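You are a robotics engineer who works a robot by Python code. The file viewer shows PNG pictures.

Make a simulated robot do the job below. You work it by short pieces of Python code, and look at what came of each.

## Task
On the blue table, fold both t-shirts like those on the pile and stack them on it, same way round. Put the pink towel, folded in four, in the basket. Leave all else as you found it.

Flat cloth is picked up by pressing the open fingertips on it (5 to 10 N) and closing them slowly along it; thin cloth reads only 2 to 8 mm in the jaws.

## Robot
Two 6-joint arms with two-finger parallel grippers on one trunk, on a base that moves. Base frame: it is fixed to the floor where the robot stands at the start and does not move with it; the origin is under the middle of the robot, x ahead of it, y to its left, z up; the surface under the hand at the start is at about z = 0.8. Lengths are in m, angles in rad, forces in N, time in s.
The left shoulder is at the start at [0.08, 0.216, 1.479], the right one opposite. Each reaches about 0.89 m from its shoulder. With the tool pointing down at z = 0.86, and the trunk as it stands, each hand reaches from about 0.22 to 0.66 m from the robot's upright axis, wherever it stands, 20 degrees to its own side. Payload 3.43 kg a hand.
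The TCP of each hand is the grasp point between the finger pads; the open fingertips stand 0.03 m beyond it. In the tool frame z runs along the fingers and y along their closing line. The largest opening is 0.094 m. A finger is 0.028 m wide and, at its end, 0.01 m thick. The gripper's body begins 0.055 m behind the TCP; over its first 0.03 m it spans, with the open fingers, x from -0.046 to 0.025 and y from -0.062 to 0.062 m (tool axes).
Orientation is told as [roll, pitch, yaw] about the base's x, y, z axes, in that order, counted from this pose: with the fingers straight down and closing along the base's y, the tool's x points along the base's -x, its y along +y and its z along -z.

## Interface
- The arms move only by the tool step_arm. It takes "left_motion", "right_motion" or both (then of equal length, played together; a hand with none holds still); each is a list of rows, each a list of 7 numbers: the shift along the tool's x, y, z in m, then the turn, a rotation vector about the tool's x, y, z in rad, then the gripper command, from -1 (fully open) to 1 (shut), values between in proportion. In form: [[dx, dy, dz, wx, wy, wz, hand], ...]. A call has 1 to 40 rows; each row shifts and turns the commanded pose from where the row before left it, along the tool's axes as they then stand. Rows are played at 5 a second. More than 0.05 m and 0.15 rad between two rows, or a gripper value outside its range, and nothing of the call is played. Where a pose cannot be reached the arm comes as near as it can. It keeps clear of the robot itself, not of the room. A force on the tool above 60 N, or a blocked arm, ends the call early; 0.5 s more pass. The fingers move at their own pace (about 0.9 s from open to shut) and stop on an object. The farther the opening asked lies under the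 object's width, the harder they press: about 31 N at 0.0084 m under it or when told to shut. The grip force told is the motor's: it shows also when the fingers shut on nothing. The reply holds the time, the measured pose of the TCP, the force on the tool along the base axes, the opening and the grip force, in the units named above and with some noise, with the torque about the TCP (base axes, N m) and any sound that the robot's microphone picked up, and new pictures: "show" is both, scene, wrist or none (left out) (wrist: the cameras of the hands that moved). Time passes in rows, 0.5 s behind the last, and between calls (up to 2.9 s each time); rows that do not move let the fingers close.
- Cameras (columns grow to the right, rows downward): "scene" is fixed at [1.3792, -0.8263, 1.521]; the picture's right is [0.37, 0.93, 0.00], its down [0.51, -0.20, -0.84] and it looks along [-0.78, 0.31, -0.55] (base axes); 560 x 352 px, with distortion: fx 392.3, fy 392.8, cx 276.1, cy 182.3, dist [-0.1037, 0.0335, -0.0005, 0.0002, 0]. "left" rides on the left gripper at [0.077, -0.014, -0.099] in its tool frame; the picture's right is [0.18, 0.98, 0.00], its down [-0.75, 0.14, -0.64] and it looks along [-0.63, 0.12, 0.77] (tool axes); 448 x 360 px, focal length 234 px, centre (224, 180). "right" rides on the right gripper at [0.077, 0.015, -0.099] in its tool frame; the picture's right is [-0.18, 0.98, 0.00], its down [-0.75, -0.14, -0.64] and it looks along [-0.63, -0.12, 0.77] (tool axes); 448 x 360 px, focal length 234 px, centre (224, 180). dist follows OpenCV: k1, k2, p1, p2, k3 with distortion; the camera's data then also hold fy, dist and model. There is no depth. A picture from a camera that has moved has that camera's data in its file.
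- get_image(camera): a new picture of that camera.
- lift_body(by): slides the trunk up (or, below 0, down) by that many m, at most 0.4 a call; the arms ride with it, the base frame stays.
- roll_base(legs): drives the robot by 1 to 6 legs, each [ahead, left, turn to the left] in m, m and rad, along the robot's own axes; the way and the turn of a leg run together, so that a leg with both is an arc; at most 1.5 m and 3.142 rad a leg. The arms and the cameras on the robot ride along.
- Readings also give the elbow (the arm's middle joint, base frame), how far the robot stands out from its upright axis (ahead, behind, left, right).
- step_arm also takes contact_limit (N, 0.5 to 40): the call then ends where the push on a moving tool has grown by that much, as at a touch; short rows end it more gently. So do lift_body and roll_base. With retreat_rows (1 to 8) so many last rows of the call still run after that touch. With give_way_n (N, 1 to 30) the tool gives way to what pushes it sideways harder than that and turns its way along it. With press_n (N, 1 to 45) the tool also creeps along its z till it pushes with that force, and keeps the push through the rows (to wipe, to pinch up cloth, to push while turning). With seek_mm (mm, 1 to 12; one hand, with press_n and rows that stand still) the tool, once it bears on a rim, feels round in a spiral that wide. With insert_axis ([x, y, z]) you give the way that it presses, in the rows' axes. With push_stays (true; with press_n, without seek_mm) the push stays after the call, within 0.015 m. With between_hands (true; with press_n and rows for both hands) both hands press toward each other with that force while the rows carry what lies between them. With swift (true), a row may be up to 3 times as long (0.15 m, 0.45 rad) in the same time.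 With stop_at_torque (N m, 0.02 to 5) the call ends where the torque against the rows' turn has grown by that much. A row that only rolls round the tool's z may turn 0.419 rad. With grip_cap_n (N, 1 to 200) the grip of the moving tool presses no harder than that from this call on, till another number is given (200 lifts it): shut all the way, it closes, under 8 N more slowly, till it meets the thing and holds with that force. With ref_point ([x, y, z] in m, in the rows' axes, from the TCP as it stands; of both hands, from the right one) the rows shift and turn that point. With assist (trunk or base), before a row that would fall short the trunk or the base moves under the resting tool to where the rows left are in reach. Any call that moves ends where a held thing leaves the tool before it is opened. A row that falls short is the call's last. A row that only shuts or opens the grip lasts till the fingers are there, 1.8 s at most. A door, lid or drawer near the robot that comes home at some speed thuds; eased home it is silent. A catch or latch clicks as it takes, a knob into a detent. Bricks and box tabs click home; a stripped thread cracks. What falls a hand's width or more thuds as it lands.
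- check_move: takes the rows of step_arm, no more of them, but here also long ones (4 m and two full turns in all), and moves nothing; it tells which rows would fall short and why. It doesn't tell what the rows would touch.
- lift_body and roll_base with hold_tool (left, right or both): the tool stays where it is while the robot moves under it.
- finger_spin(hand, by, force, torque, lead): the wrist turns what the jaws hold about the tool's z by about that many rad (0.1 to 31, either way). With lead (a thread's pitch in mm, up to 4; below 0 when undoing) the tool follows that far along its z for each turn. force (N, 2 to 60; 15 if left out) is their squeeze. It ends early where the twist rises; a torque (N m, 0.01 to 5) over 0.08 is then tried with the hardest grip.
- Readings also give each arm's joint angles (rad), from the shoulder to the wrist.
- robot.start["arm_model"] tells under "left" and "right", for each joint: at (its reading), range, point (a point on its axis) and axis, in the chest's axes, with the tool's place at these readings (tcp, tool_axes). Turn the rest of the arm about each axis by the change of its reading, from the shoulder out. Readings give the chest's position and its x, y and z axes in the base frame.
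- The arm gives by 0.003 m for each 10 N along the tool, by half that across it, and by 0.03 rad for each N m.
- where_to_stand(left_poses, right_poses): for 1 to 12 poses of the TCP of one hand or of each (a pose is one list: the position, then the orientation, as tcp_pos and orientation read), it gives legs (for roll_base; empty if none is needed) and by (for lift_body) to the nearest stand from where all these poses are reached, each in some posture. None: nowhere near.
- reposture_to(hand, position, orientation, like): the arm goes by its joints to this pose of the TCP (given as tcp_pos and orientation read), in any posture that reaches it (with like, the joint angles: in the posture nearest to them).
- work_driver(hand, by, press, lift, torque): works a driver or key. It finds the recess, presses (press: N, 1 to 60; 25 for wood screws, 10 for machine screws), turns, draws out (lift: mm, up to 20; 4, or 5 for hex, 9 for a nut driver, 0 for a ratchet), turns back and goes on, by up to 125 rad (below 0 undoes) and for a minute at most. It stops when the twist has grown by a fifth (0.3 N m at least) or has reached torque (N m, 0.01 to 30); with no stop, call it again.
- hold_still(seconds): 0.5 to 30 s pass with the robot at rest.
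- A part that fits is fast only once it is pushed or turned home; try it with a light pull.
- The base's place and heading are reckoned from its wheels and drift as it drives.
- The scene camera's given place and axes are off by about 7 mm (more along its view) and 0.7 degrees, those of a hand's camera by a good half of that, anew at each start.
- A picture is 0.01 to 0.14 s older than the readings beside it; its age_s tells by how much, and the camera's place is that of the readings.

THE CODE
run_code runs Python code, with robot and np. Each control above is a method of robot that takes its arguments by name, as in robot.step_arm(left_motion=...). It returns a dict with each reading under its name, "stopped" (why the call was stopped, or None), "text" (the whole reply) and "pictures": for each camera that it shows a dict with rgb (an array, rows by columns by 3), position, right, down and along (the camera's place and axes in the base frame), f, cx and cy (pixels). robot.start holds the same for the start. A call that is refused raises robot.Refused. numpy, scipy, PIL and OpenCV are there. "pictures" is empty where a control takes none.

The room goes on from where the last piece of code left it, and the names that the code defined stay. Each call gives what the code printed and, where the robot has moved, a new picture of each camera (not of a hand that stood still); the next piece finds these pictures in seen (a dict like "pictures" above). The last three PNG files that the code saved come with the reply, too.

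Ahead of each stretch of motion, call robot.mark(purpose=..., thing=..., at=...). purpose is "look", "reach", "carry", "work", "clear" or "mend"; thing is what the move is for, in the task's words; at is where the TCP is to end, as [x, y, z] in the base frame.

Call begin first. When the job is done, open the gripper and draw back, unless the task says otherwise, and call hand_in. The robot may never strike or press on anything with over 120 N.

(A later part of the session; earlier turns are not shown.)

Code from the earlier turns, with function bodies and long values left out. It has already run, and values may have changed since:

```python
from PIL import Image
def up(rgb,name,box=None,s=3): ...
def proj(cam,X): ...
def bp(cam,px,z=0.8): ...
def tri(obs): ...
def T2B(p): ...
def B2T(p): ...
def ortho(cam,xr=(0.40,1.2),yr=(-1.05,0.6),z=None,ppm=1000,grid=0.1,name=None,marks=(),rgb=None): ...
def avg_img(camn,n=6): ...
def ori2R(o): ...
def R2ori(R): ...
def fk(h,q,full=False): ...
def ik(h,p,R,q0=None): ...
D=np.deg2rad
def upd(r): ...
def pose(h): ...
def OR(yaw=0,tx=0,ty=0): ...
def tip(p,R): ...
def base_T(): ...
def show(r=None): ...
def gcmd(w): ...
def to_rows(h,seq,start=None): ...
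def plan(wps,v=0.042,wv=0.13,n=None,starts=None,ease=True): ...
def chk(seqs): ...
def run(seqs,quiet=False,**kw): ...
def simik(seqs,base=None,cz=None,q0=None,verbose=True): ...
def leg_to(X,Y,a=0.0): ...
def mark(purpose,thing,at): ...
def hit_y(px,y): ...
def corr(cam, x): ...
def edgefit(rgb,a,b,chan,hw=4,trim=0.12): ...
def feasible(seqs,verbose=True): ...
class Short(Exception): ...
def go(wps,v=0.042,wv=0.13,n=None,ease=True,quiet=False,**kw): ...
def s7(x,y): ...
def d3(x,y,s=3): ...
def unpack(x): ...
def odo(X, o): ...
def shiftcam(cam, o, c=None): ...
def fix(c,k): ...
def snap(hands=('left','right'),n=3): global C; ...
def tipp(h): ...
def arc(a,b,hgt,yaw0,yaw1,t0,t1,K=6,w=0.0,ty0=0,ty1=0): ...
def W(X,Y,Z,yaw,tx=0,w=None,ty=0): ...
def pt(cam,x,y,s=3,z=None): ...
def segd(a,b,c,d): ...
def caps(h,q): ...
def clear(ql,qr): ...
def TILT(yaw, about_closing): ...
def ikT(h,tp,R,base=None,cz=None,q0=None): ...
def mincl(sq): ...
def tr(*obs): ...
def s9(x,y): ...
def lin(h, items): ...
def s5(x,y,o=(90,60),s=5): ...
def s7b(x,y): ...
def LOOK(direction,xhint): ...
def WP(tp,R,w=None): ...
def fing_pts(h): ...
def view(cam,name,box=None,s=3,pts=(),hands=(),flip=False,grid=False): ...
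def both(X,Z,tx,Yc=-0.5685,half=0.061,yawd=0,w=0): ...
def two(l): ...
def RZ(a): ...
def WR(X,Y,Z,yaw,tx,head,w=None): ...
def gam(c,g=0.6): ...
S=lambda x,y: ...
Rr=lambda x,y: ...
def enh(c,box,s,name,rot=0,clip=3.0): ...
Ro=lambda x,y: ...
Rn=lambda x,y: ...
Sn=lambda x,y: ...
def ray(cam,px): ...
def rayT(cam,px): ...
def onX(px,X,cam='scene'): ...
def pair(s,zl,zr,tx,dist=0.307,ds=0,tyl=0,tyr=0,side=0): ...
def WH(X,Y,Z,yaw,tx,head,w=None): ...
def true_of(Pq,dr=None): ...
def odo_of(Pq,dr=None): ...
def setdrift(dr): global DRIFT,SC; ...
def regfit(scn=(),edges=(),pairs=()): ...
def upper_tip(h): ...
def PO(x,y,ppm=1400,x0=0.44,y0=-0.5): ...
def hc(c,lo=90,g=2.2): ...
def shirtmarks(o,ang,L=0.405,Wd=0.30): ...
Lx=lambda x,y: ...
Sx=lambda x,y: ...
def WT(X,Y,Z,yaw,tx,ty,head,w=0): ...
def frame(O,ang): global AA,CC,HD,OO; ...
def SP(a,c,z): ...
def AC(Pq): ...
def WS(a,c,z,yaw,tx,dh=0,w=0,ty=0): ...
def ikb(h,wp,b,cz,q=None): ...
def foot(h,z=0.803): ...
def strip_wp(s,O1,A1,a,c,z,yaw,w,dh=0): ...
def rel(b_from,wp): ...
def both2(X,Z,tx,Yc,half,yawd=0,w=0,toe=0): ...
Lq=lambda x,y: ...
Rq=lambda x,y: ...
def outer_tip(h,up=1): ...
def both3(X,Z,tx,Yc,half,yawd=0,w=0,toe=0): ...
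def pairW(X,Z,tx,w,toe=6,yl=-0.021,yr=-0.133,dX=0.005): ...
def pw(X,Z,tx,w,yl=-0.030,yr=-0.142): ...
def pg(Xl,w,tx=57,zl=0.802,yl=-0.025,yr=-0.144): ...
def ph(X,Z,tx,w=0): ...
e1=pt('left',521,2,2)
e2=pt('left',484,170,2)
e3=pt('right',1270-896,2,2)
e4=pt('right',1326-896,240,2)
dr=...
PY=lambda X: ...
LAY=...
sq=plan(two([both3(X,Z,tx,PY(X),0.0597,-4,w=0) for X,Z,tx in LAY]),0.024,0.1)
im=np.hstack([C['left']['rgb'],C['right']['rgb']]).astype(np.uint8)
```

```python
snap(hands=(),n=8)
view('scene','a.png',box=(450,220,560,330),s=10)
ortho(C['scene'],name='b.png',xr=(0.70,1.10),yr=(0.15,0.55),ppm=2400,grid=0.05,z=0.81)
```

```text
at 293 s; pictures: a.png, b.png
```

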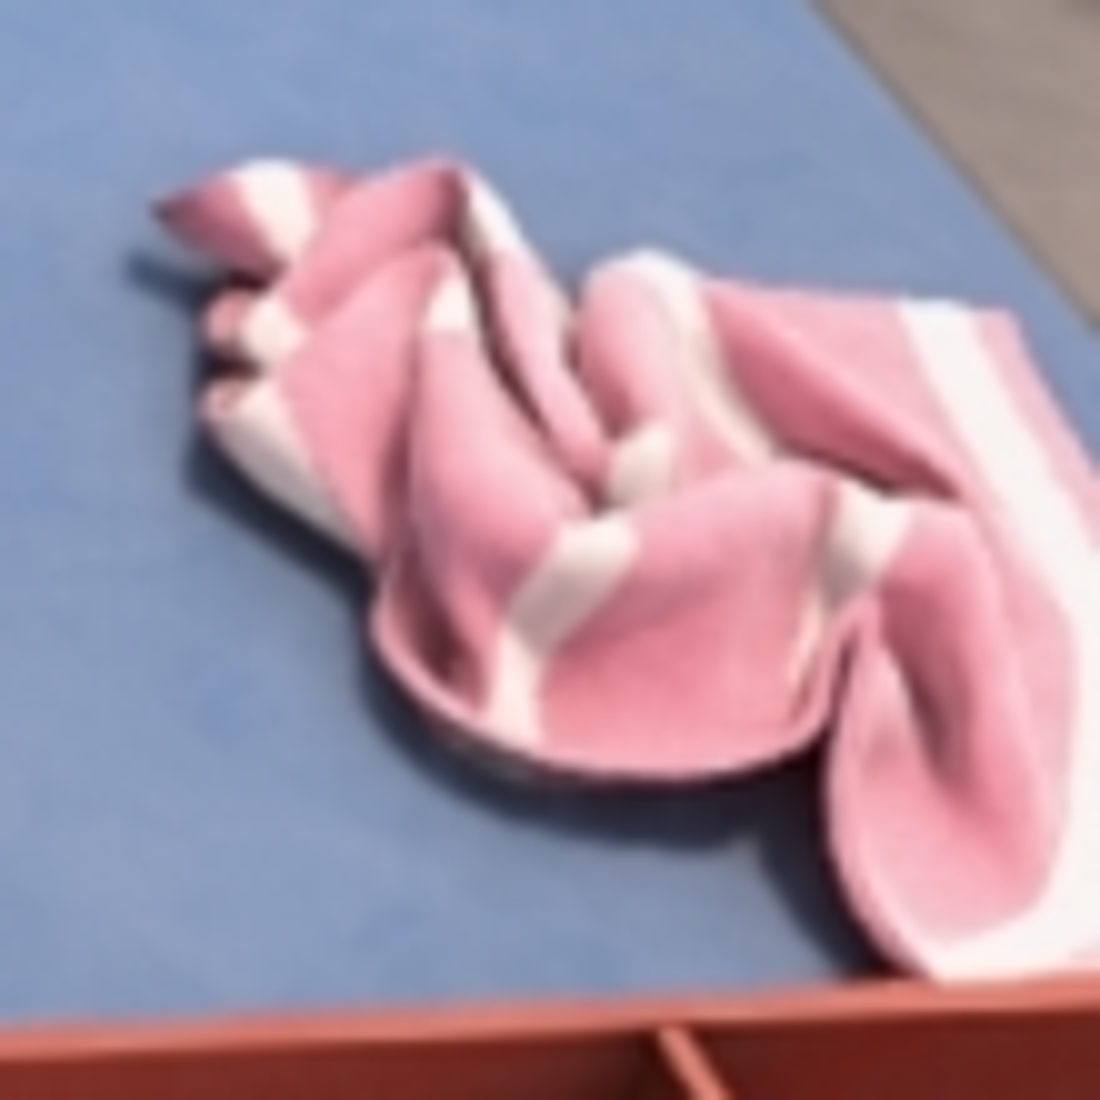

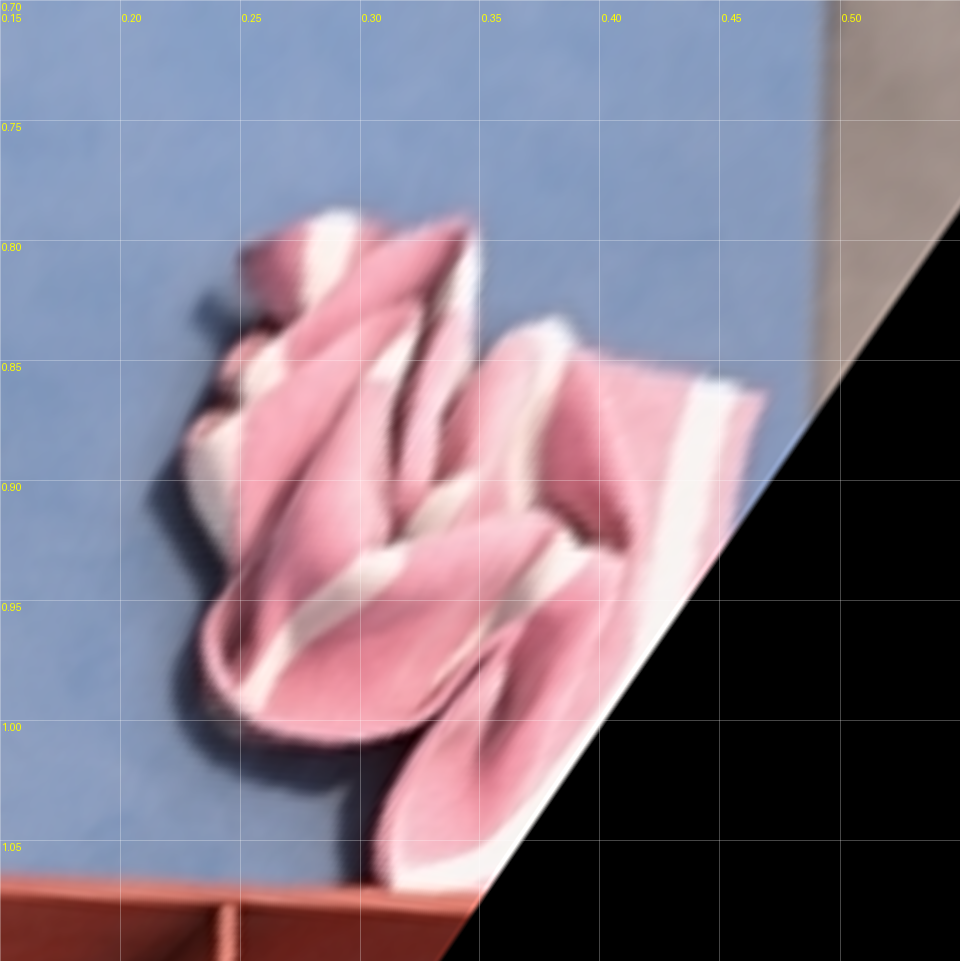

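```python
for nm,px in [('door foot a',(1185,412)),('door foot b',(1400,512)),('bin right',(1068,450))]:
    print(nm,pt('scene',px[0],px[1],2.5,0.0).round(3))
b=base_T(); 
def atb(b,ahead,left,z,yaw,tx,w,ty=0):
    Rz=RZ(np.degrees(b[2])); return WP(np.array([b[0],b[1],0])+Rz@[ahead,left,z],Rz@OR(yaw,tx,ty),w)
l=[both3(0.634,0.896,55,PY(0.634),0.0597,-4,w=0.026)]
s0=plan(two(l),n=4,ease=False)
l=[both3(0.603,0.902,55,PY(0.603),0.0597,-4,w=0.026),both3(0.578,0.935,52,PY(0.578),0.064,-4,w=0.03),
   (atb(b,0.48,0.085,0.985,-90,36,0.04),atb(b,0.48,-0.085,0.985,90,36,0.04)),(atb(b,0.53,0.11,1.0,-90,22,0.04),atb(b,0.53,-0.11,1.0,90,22,0.04))]
s1=plan(two(l),0.035,0.12,starts={h:s0[h][-1] for h in s0})
sq={h:s0[h]+[s0[h][-1]]+s1[h] for h in s0}
print(len(sq['left']),feasible(sq),mincl(sq)); simik(sq)
```

```text
door foot a [-0.944  1.367  0.   ]
door foot b [-0.385  1.721  0.   ]
bin right [-0.748  0.906  0.   ]
13 True (np.float64(0.02862072267466377), 'fore2', 'fore2', 5)
left n 13 maxerr 0.0000 at 11 maxdq [0.1  0.13 0.12 0.15 0.2  0.17] qmin [-0.68 -0.3   1.91 -0.63 -1.91 -1.34] qmax [-0.28  0.21  2.26 -0.11 -0.94 -0.77]
right n 13 maxerr 0.0000 at 11 maxdq [0.1  0.13 0.12 0.14 0.21 0.16] qmin [-0.67 -0.3   1.91 -0.62 -1.91 -1.34] qmax [-0.28  0.21  2.26 -0.11 -0.92 -0.8 ]
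at 293 s; pictures: scene
```

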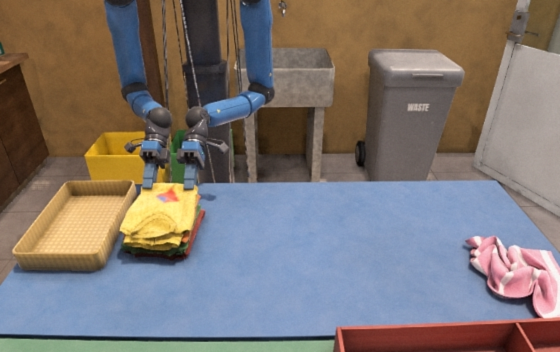

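```python
s1=plan(two(l),0.026,0.1,starts={h:s0[h][-1] for h in s0})
sq={h:s0[h]+[s0[h][-1]]+s1[h] for h in s0}
mark('clear','yellow t-shirt',(0.64,-0.57,1.03))
if feasible(sq): r=run(sq)
snap()
view('scene','a.png',box=(40,100,260,300),s=5)
ims=[ortho(C[c],name='t%d.png'%i,xr=(0.52,0.92),yr=(-0.76,-0.40),ppm=1600,grid=0.05,z=0.89) for i,c in enumerate(('scene','left','right'))]
Image.fromarray(np.hstack([np.array(Image.open('t%d.png'%i).convert('RGB')) for i in range(3)])).save('b.png')
view('scene','a.png',box=(40,100,260,300),s=5)
im=np.hstack([C['left']['rgb'],C['right']['rgb']]).astype(np.uint8); Image.fromarray(im).resize((1792,720),Image.BICUBIC).save('c.png')
```

```text
left tcp [ 0.6506 -0.4592  1.0289] tip [ 0.6618 -0.4601  1.0011] z [ 0.37 -0.03 -0.93] y [ 0.92 -0.08  0.37] F [ 1.5 -0.2 -2.2] w 0.0383 g 0.1 q [-0.28  0.21  0.    2.09 -0.11 -1.92 -1.35]
right tcp [ 0.6347 -0.679   1.0291] tip [ 0.6458 -0.6801  1.0013] z [ 0.37 -0.04 -0.93] y [-0.92  0.08 -0.37] F [-1.1  0.3 -0.3] w 0.0389 g 0.0 q [-0.3   0.22  0.    2.07 -0.12 -1.92 -1.34]
t 296.4 base [ 0.1261 -0.5286 -0.079 ] chest z 1.3845 stopped None
>> ["left joints allow a turn about the tool's z of: [1.571, -4.363]", "right joints allow a turn about the tool's z of: [4.189, -1.571]"]
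at 296 s; pictures: scene, right, left, b.png, a.png, c.png
```

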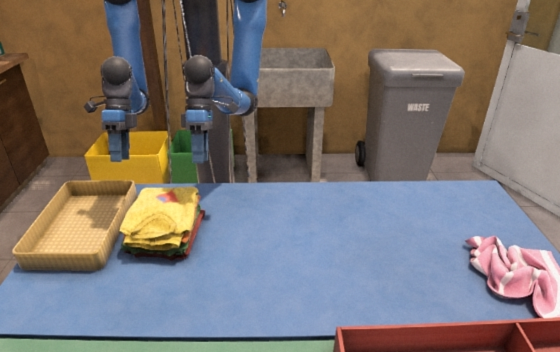

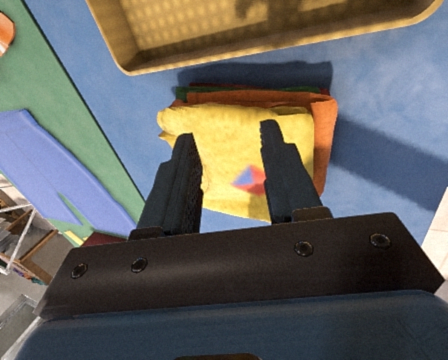

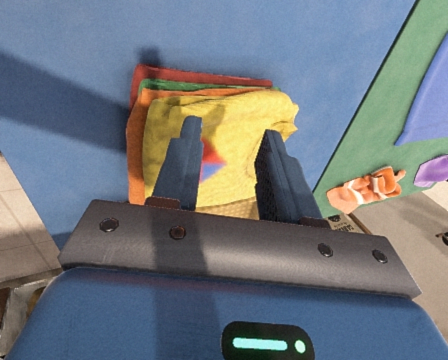

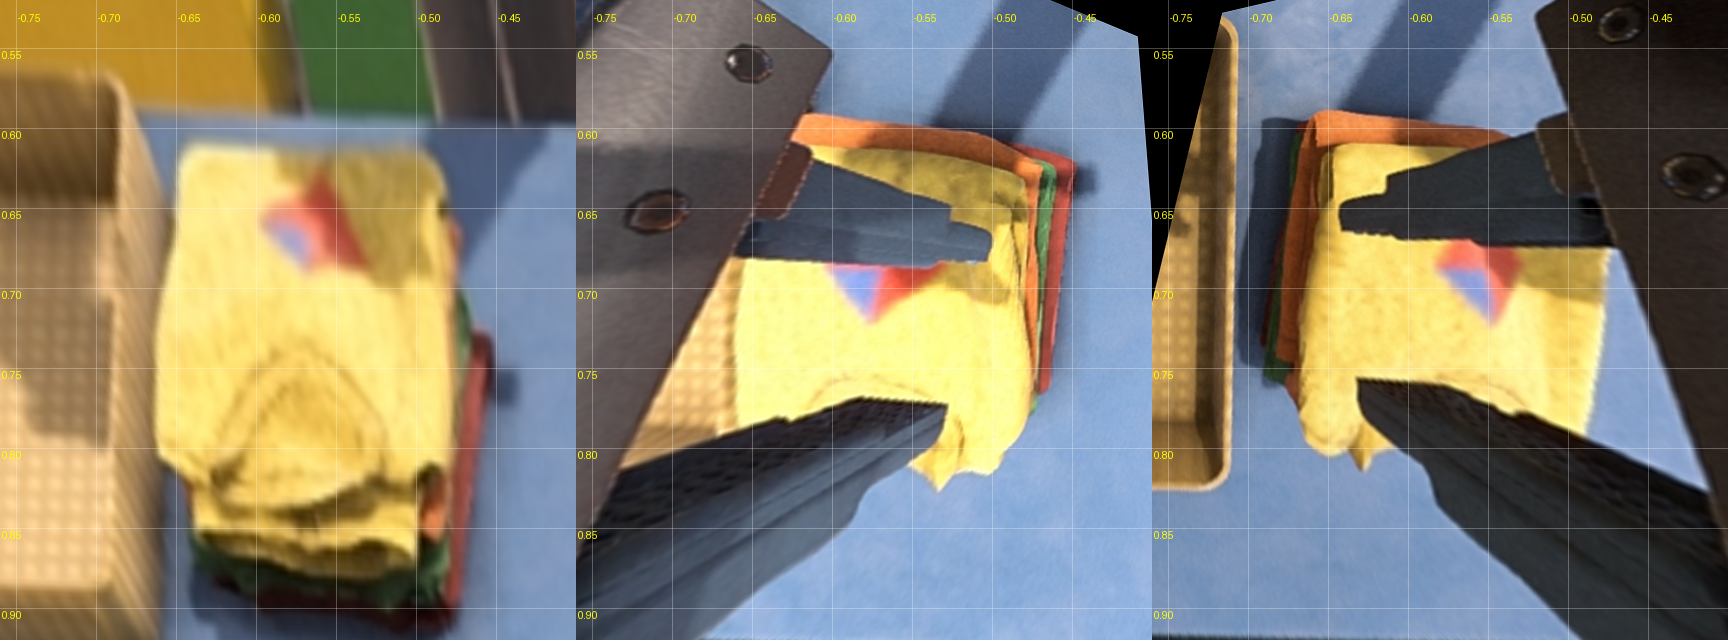

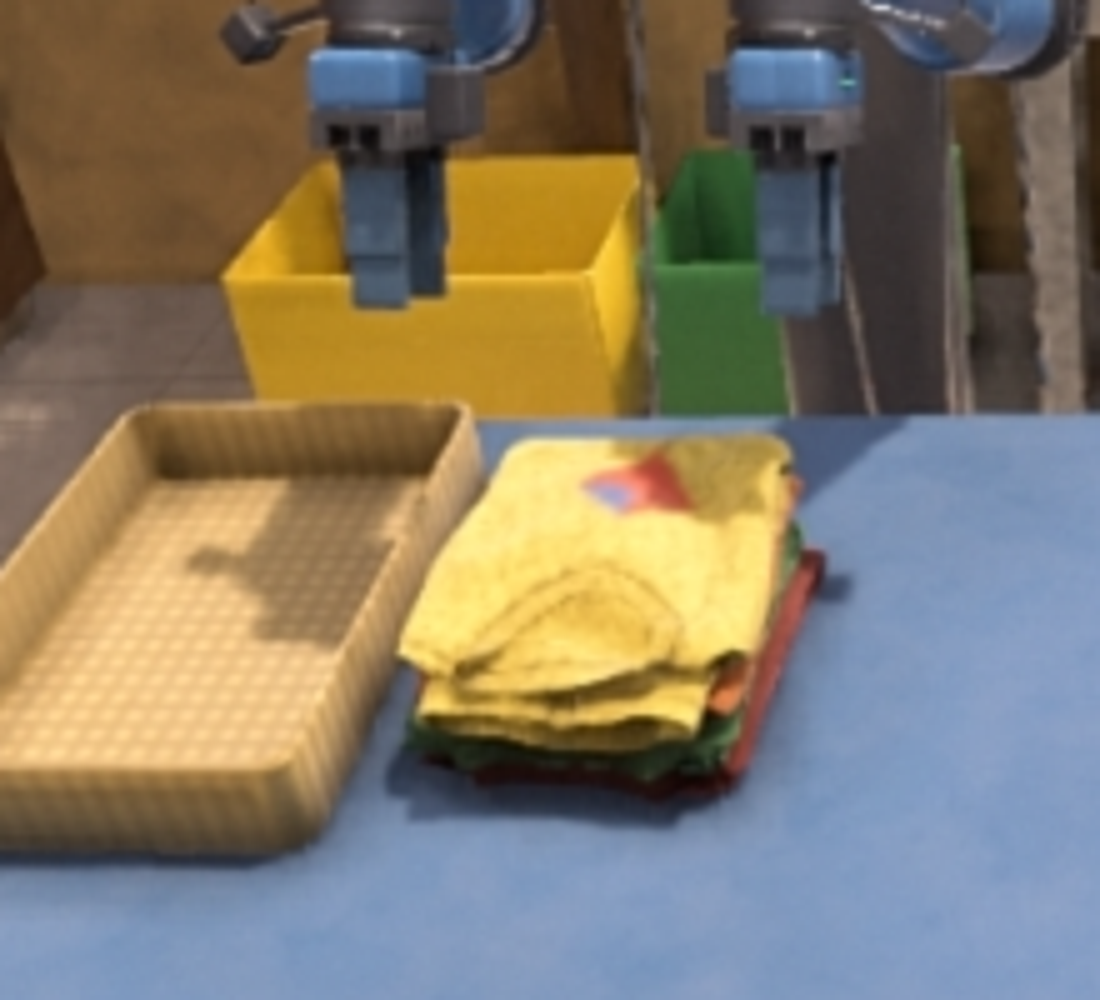

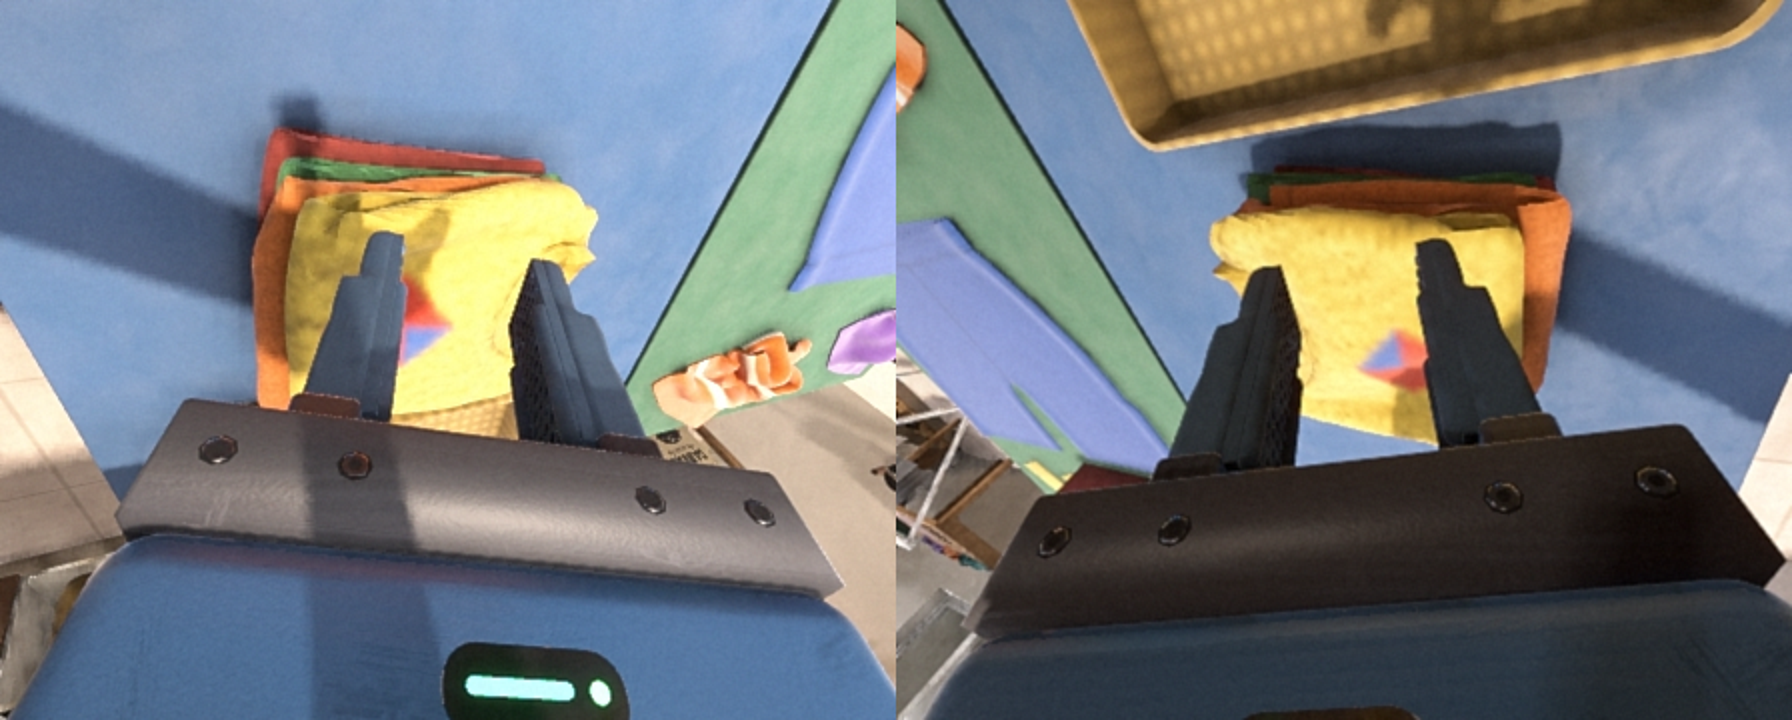

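```python
mark('reach','pink towel',(0.83,0.36,0.84))
r=upd(robot.roll_base(legs=[leg_to(0.265,0.39,base_T()[2])])); show(r)
snap()
im=np.hstack([C['left']['rgb'],C['right']['rgb']]).astype(np.uint8); Image.fromarray(im).resize((1792,720),Image.BICUBIC).save('c.png')
view('scene','a.png',box=(380,80,560,340),s=4,hands=('left','right'))
```

```text
left tcp [0.7784 0.3256 1.0291] tip [0.7896 0.3245 1.0013] z [ 0.37 -0.04 -0.93] y [ 0.92 -0.09  0.38] F [ 1.2 -0.3 -3.2] w 0.0383 g 0.1 q [-0.28  0.21  0.    2.09 -0.11 -1.92 -1.35]
right tcp [0.7583 0.1066 1.0287] tip [0.7696 0.1053 1.0009] z [ 0.37 -0.04 -0.93] y [-0.92  0.09 -0.38] F [ 0.2  0.2 -0.4] w 0.0389 g 0.1 q [-0.3   0.21  0.    2.07 -0.12 -1.92 -1.34]
t 305.4 base [ 0.2553  0.2643 -0.096 ] chest z 1.3845 stopped stopped in leg 1: the robot was blocked (the scanner: something stands in the base's way); the commanded pose is now the measured one
>> ['stops so far: 1', "stopped in leg 1: the robot was blocked (the scanner: something stands in the base's way); the commanded pose is now the measured one"]
at 305 s; pictures: scene, right, left, c.png, a.png
```

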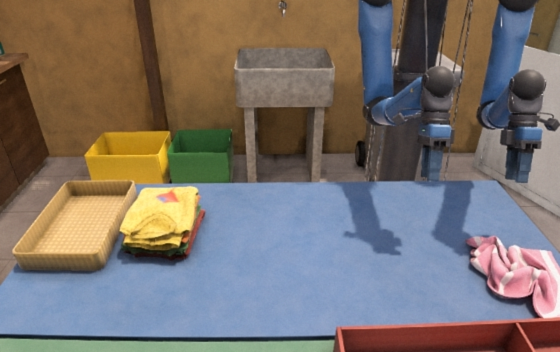

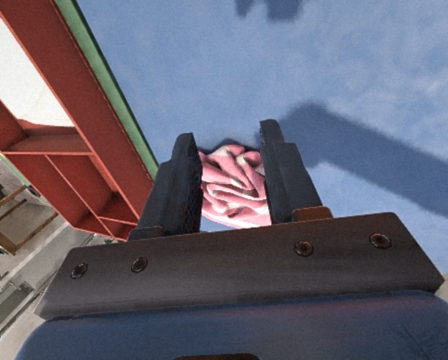

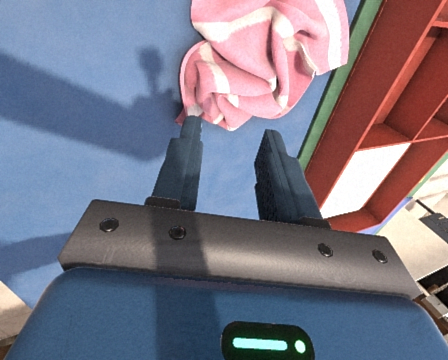

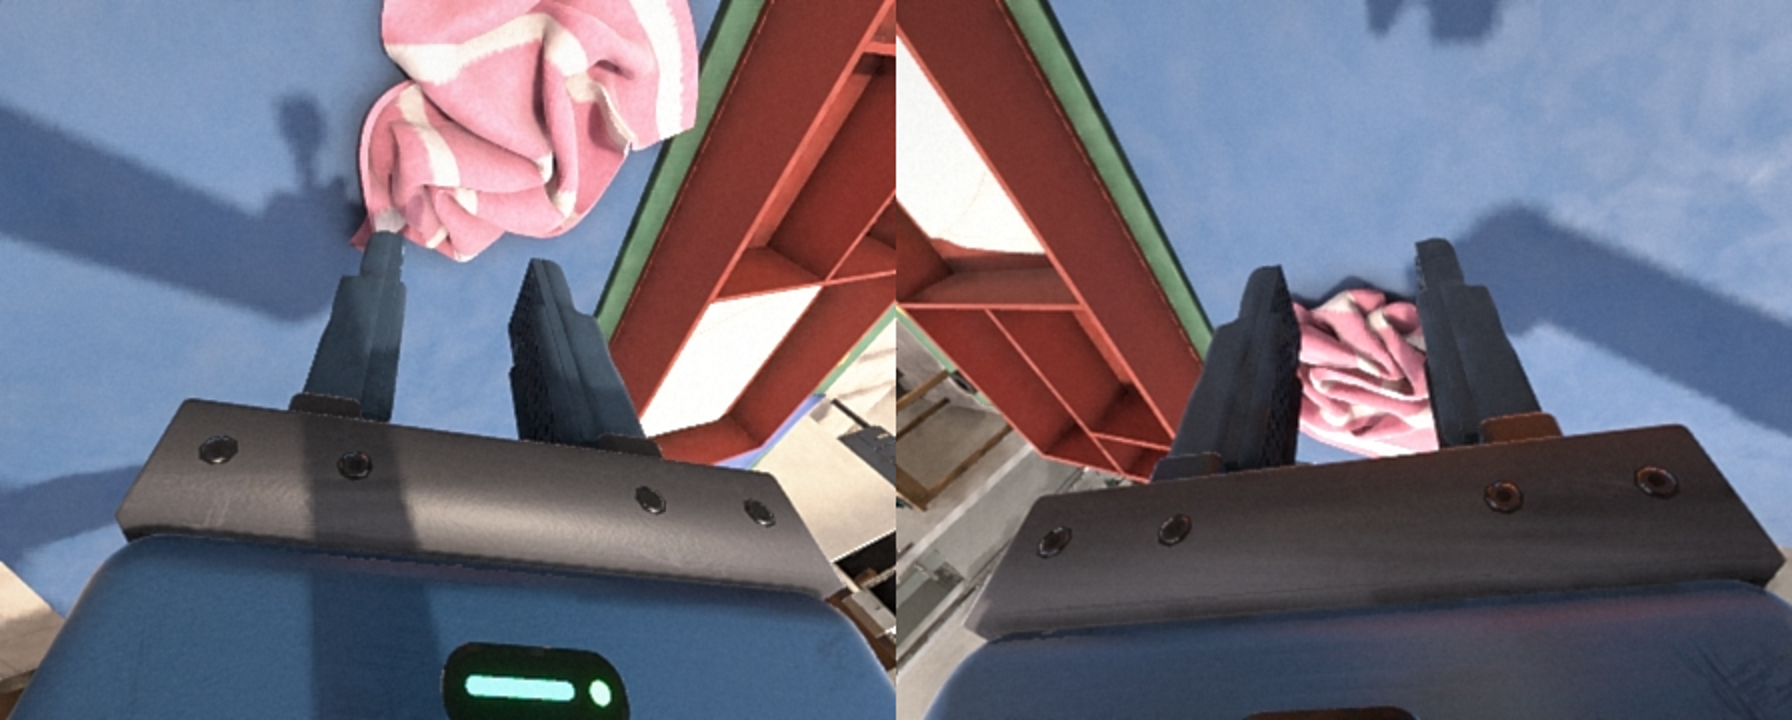

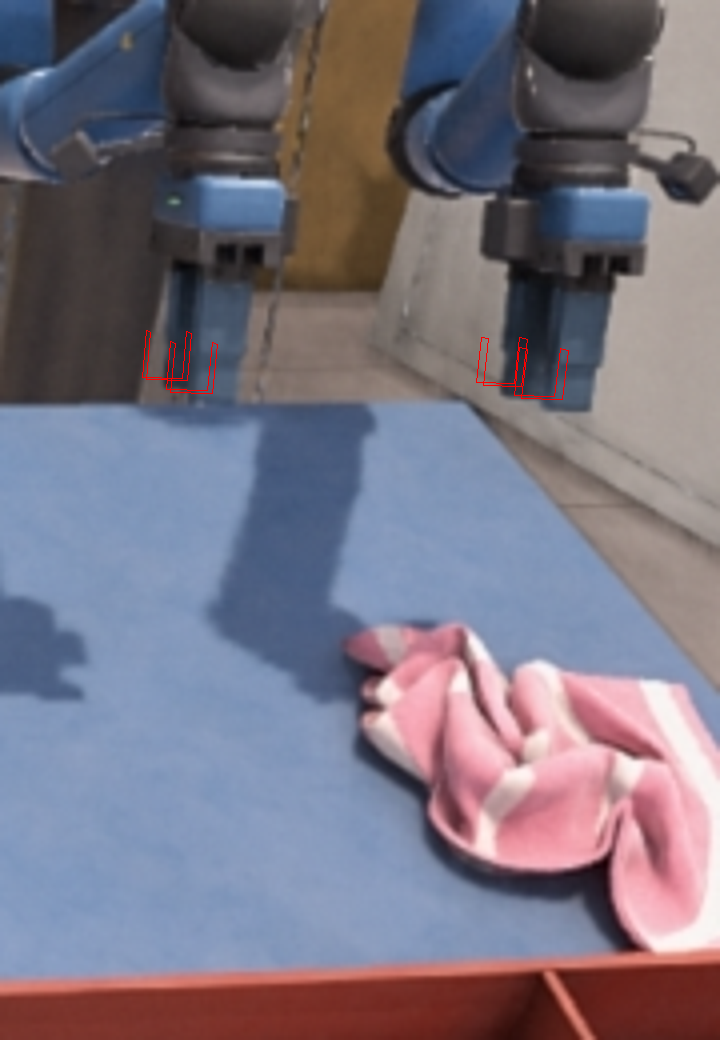

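```python
e1=pt('left',735,2,2); e2=pt('left',597,312,2); e3=pt('right',1036-896,2,2); e4=pt('right',1214-896,327,2)
print(e1,e2,e3,e4)
dr=regfit(scn=[(outer_tip('right'),np.array([380+214/4,80+405/4])),(outer_tip('left'),np.array([380+569/4,80+410/4]))],edges=[(e,1.067) for e in(e1,e2,e3,e4)])
setdrift(dr)
ims=[ortho(C[c],name='t%d.png'%i,xr=(0.72,1.12),yr=(0.15,0.52),ppm=1600,grid=0.05,z=0.81) for i,c in enumerate(('scene','left','right'))]
Image.fromarray(np.hstack([np.array(Image.open('t%d.png'%i).convert('RGB')) for i in range(3)])).save('b.png')
view(hc(C['left'],g=2.0),'a.png',box=(160,0,370,150),s=7)
view(hc(C['right'],g=1.2),'c.png',box=(180,120,300,240),s=8)
```

```text
[1.08397096 0.39187023 0.803     ] [1.06692576 0.11784589 0.803     ] [ 1.07041882 -0.02816617  0.803     ] [1.06481313 0.26454378 0.803     ]
[0.0039 0.0139 0.0275] [-0.0002 -0.0004  0.0002  0.0014  0.0067 -0.0029  0.0046 -0.009  -0.0003]
at 305 s; pictures: b.png, a.png, c.png
```

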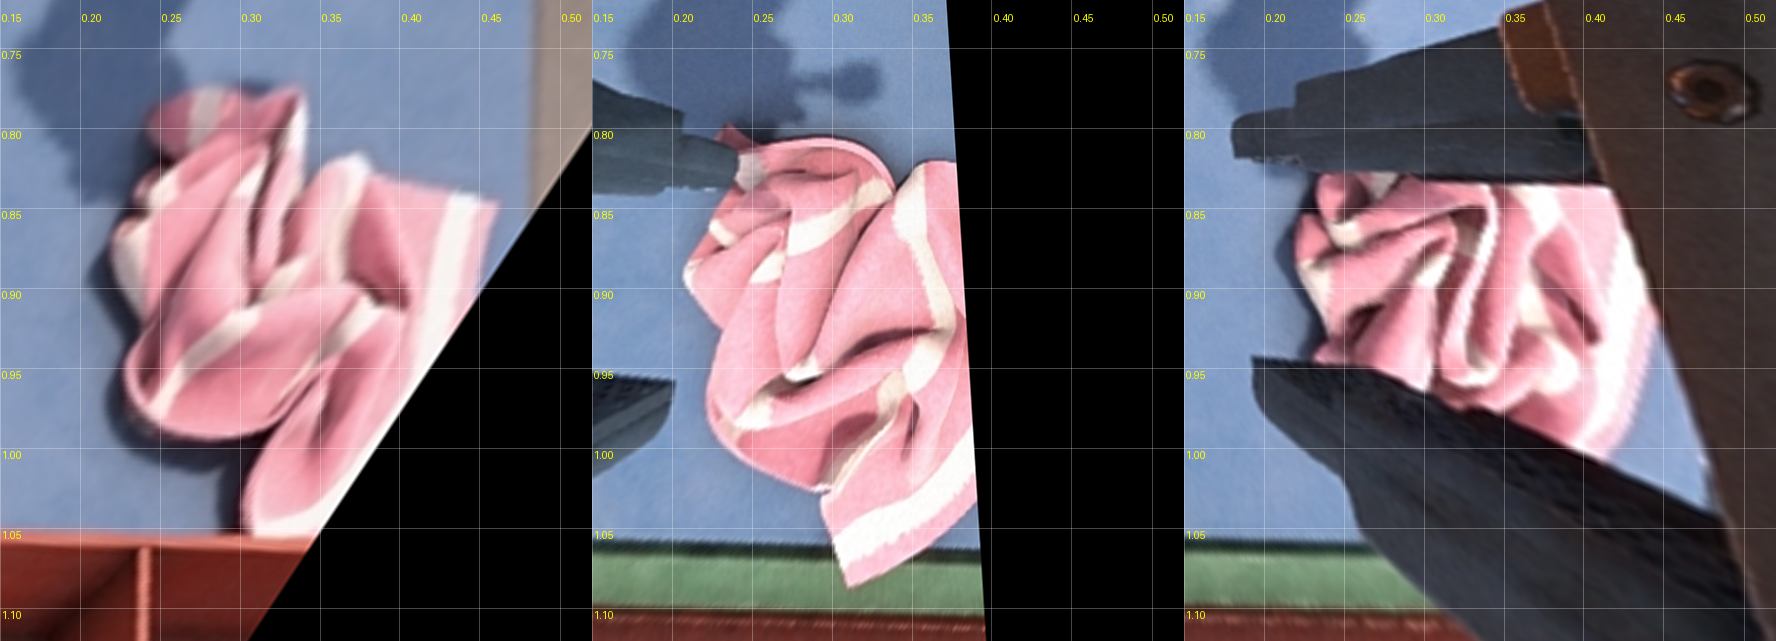

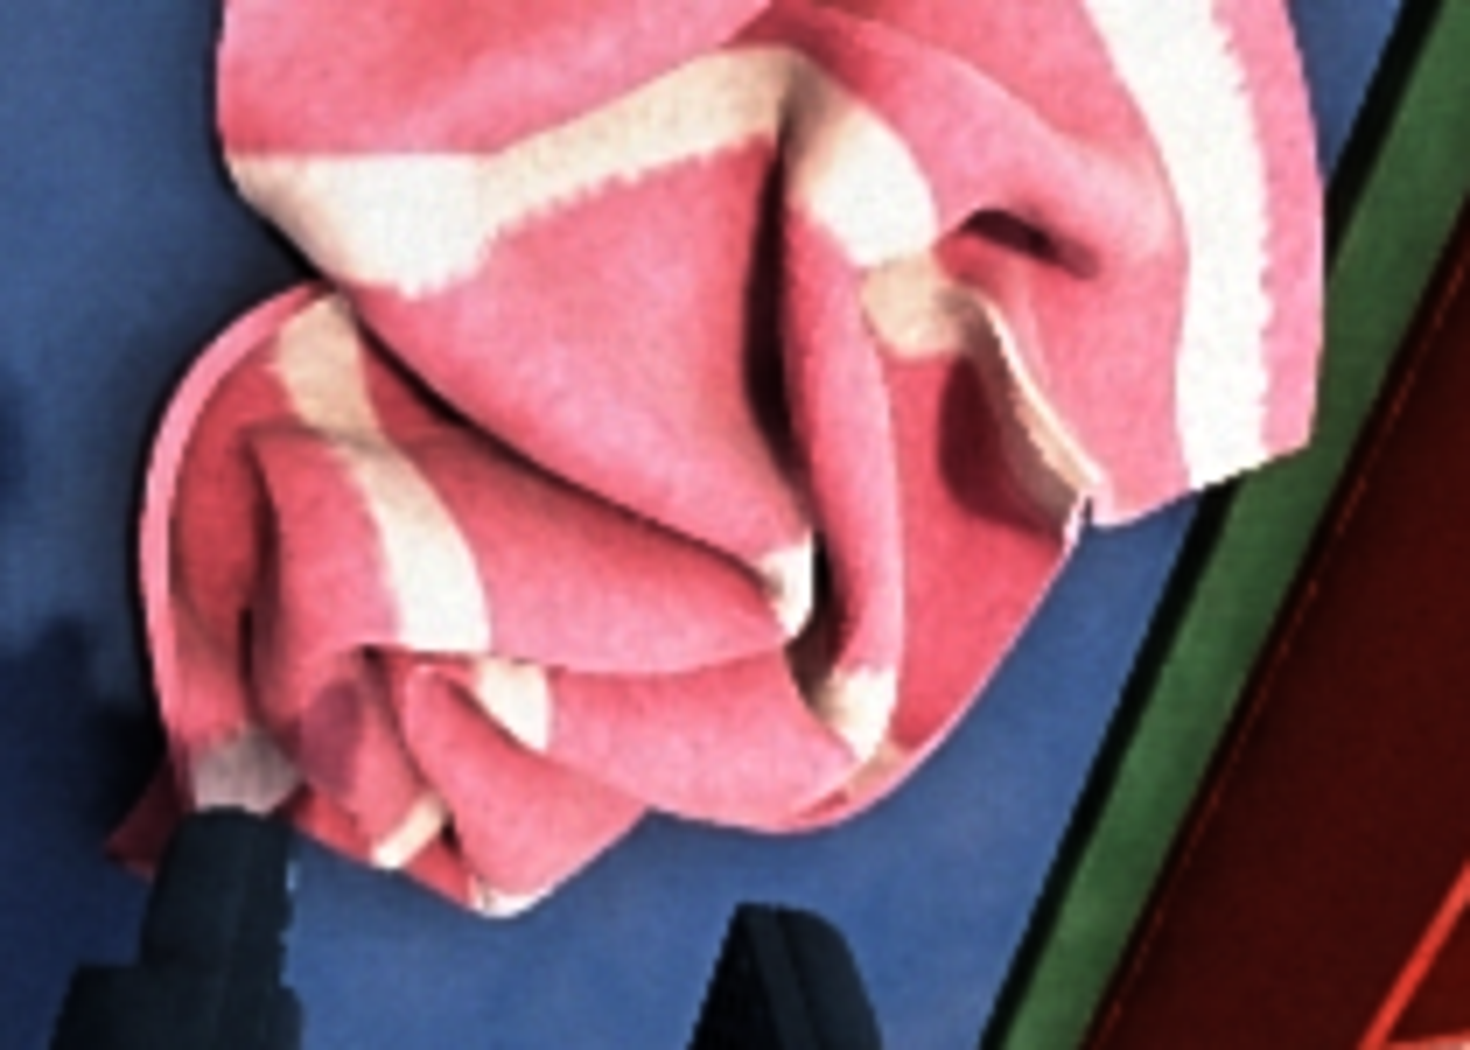

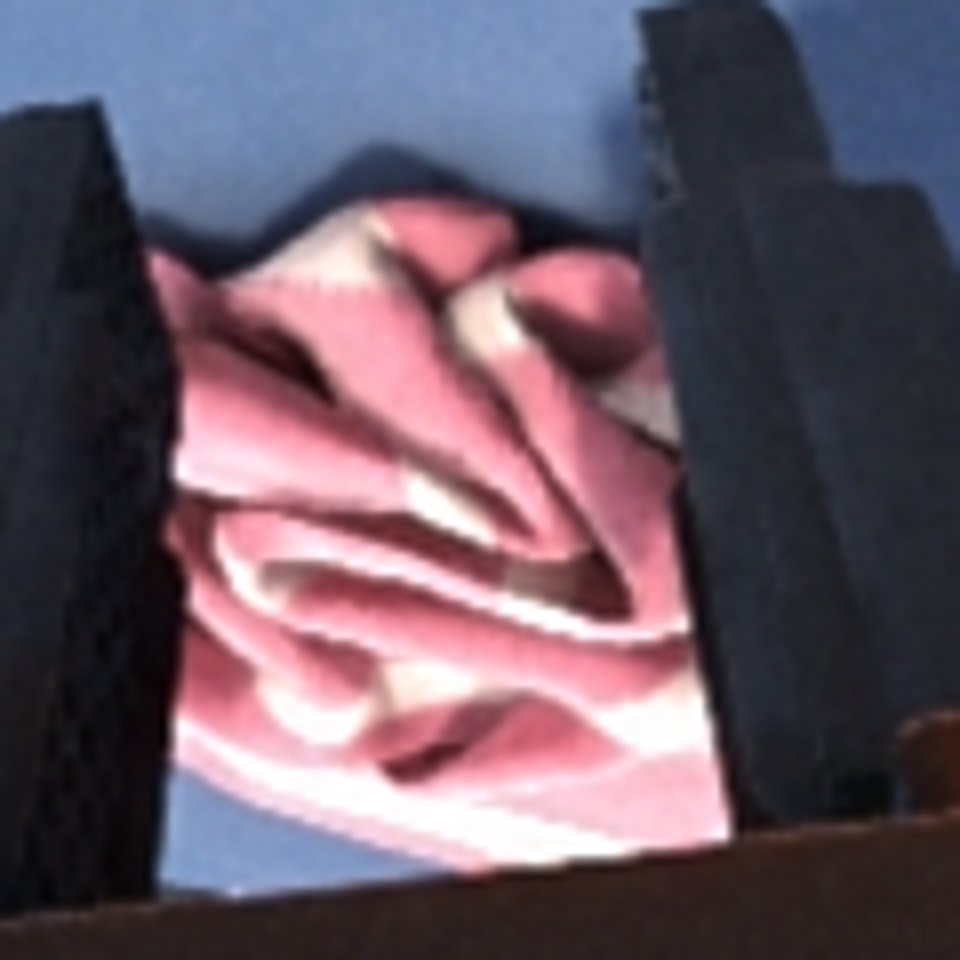

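```python
print('A tip',tr(('scene',(465.2,241.0)),('left',(175.3,121.4))))
print('stripe top',tr(('scene',(476.5,236.3)),('left',(186.5,109))))
print('rim stripe3',tr(('scene',(496.5,237.5)),('left',(160+315/7,292/7))))
print('B',pt('scene',551.0,251.3,1,0.803), 'edge',pt('scene',521,248.3,1,0.808))
print('C',pt('left',160+1308/7,440/7,1,0.803))
enh(C['scene'],(455,225,515,275),18,'a.png',clip=2.0)
```

```text
A tip (array([0.7963, 0.2371, 0.815 ]), array([0.0003, 0.0003]))
stripe top (array([0.8054, 0.2625, 0.8357]), array([0.0035, 0.0035]))
rim stripe3 (array([0.819 , 0.3295, 0.834 ]), array([0.0175, 0.0175]))
B [0.84019224 0.46857414 0.803     ] edge [0.82778515 0.38521942 0.808     ]
C [1.0943196  0.30857692 0.803     ]
at 305 s; pictures: a.png
```

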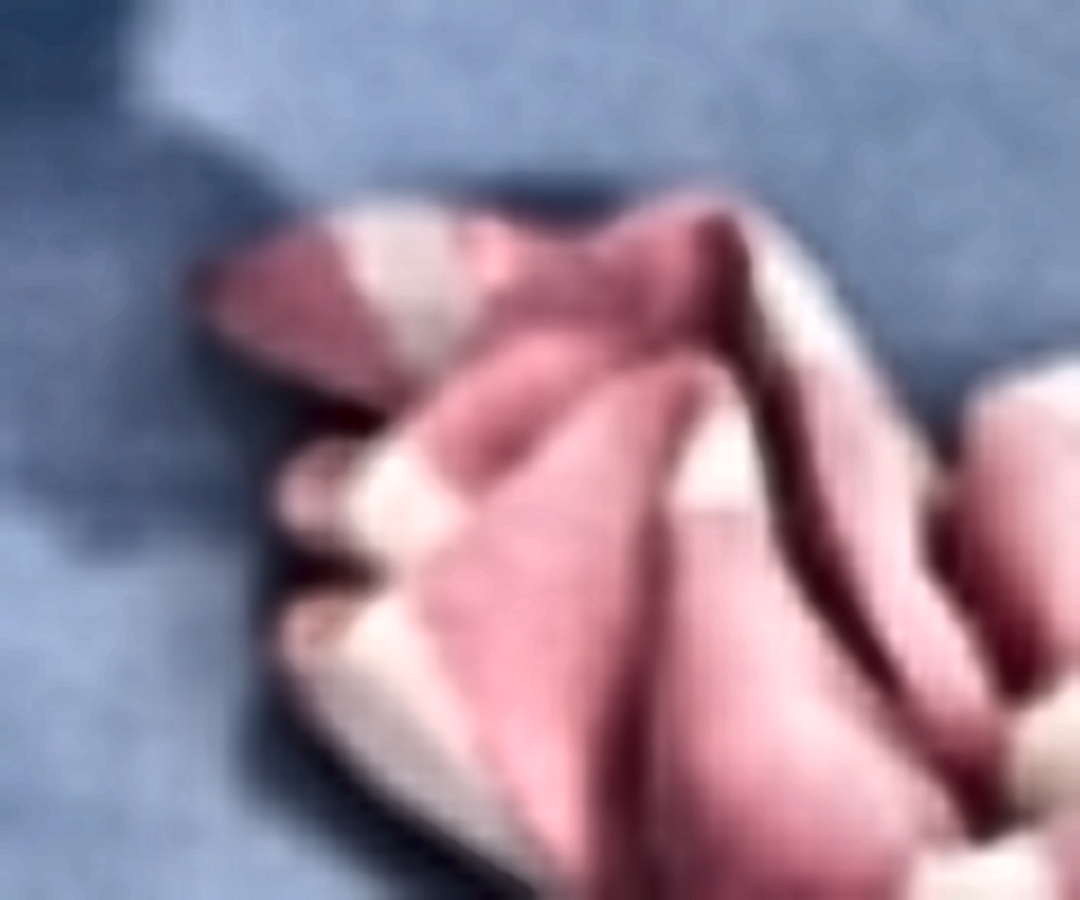

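```python
mark('reach','pink towel',(0.853,0.443,0.835))
sq=plan({'left':[WH(0.848,0.443,0.875,-90,8,-14,0.034)],'right':[WH(0.80,0.232,0.895,90,12,-5,0.046)]},0.035,0.12)
print(len(sq['left']),mincl(sq))
if feasible(sq): r=run(sq)
snap()
view(hc(C['left'],g=1.6),'a.png',box=(100,0,380,230),s=5)
view(hc(C['right'],g=1.0),'b.png',box=(80,0,360,230),s=5)
view('scene','c.png',box=(440,170,560,330),s=7,hands=('left','right'))
```

```text
7 (np.float64(0.12613126818471282), 'body', 'body', 6)
left tcp [0.8441 0.4448 0.9046] tip [0.8482 0.4437 0.8749] z [ 0.14 -0.04 -0.99] y [ 0.96 -0.24  0.14] F [ 0.1  0.2 -2.2] w 0.0353 g 0.0 q [ 0.06  0.32  0.    1.55  0.03 -1.72 -1.77]
right tcp [0.7934 0.233  0.9247] tip [0.7997 0.2325 0.8954] z [ 0.21 -0.02 -0.98] y [-0.97  0.09 -0.21] F [ 0.2 -1.  -0.4] w 0.0465 g 0.0 q [-0.52  0.38  0.    1.52 -0.1  -1.7  -1.09]
t 307.3 base [ 0.2553  0.2643 -0.096 ] chest z 1.3845 stopped None
>> ["left joints allow a turn about the tool's z of: [1.222, -4.712]", "right joints allow a turn about the tool's z of: [4.014, -1.92]", 'stops so far: 1']
at 307 s; pictures: scene, right, left, a.png, b.png, c.png
```

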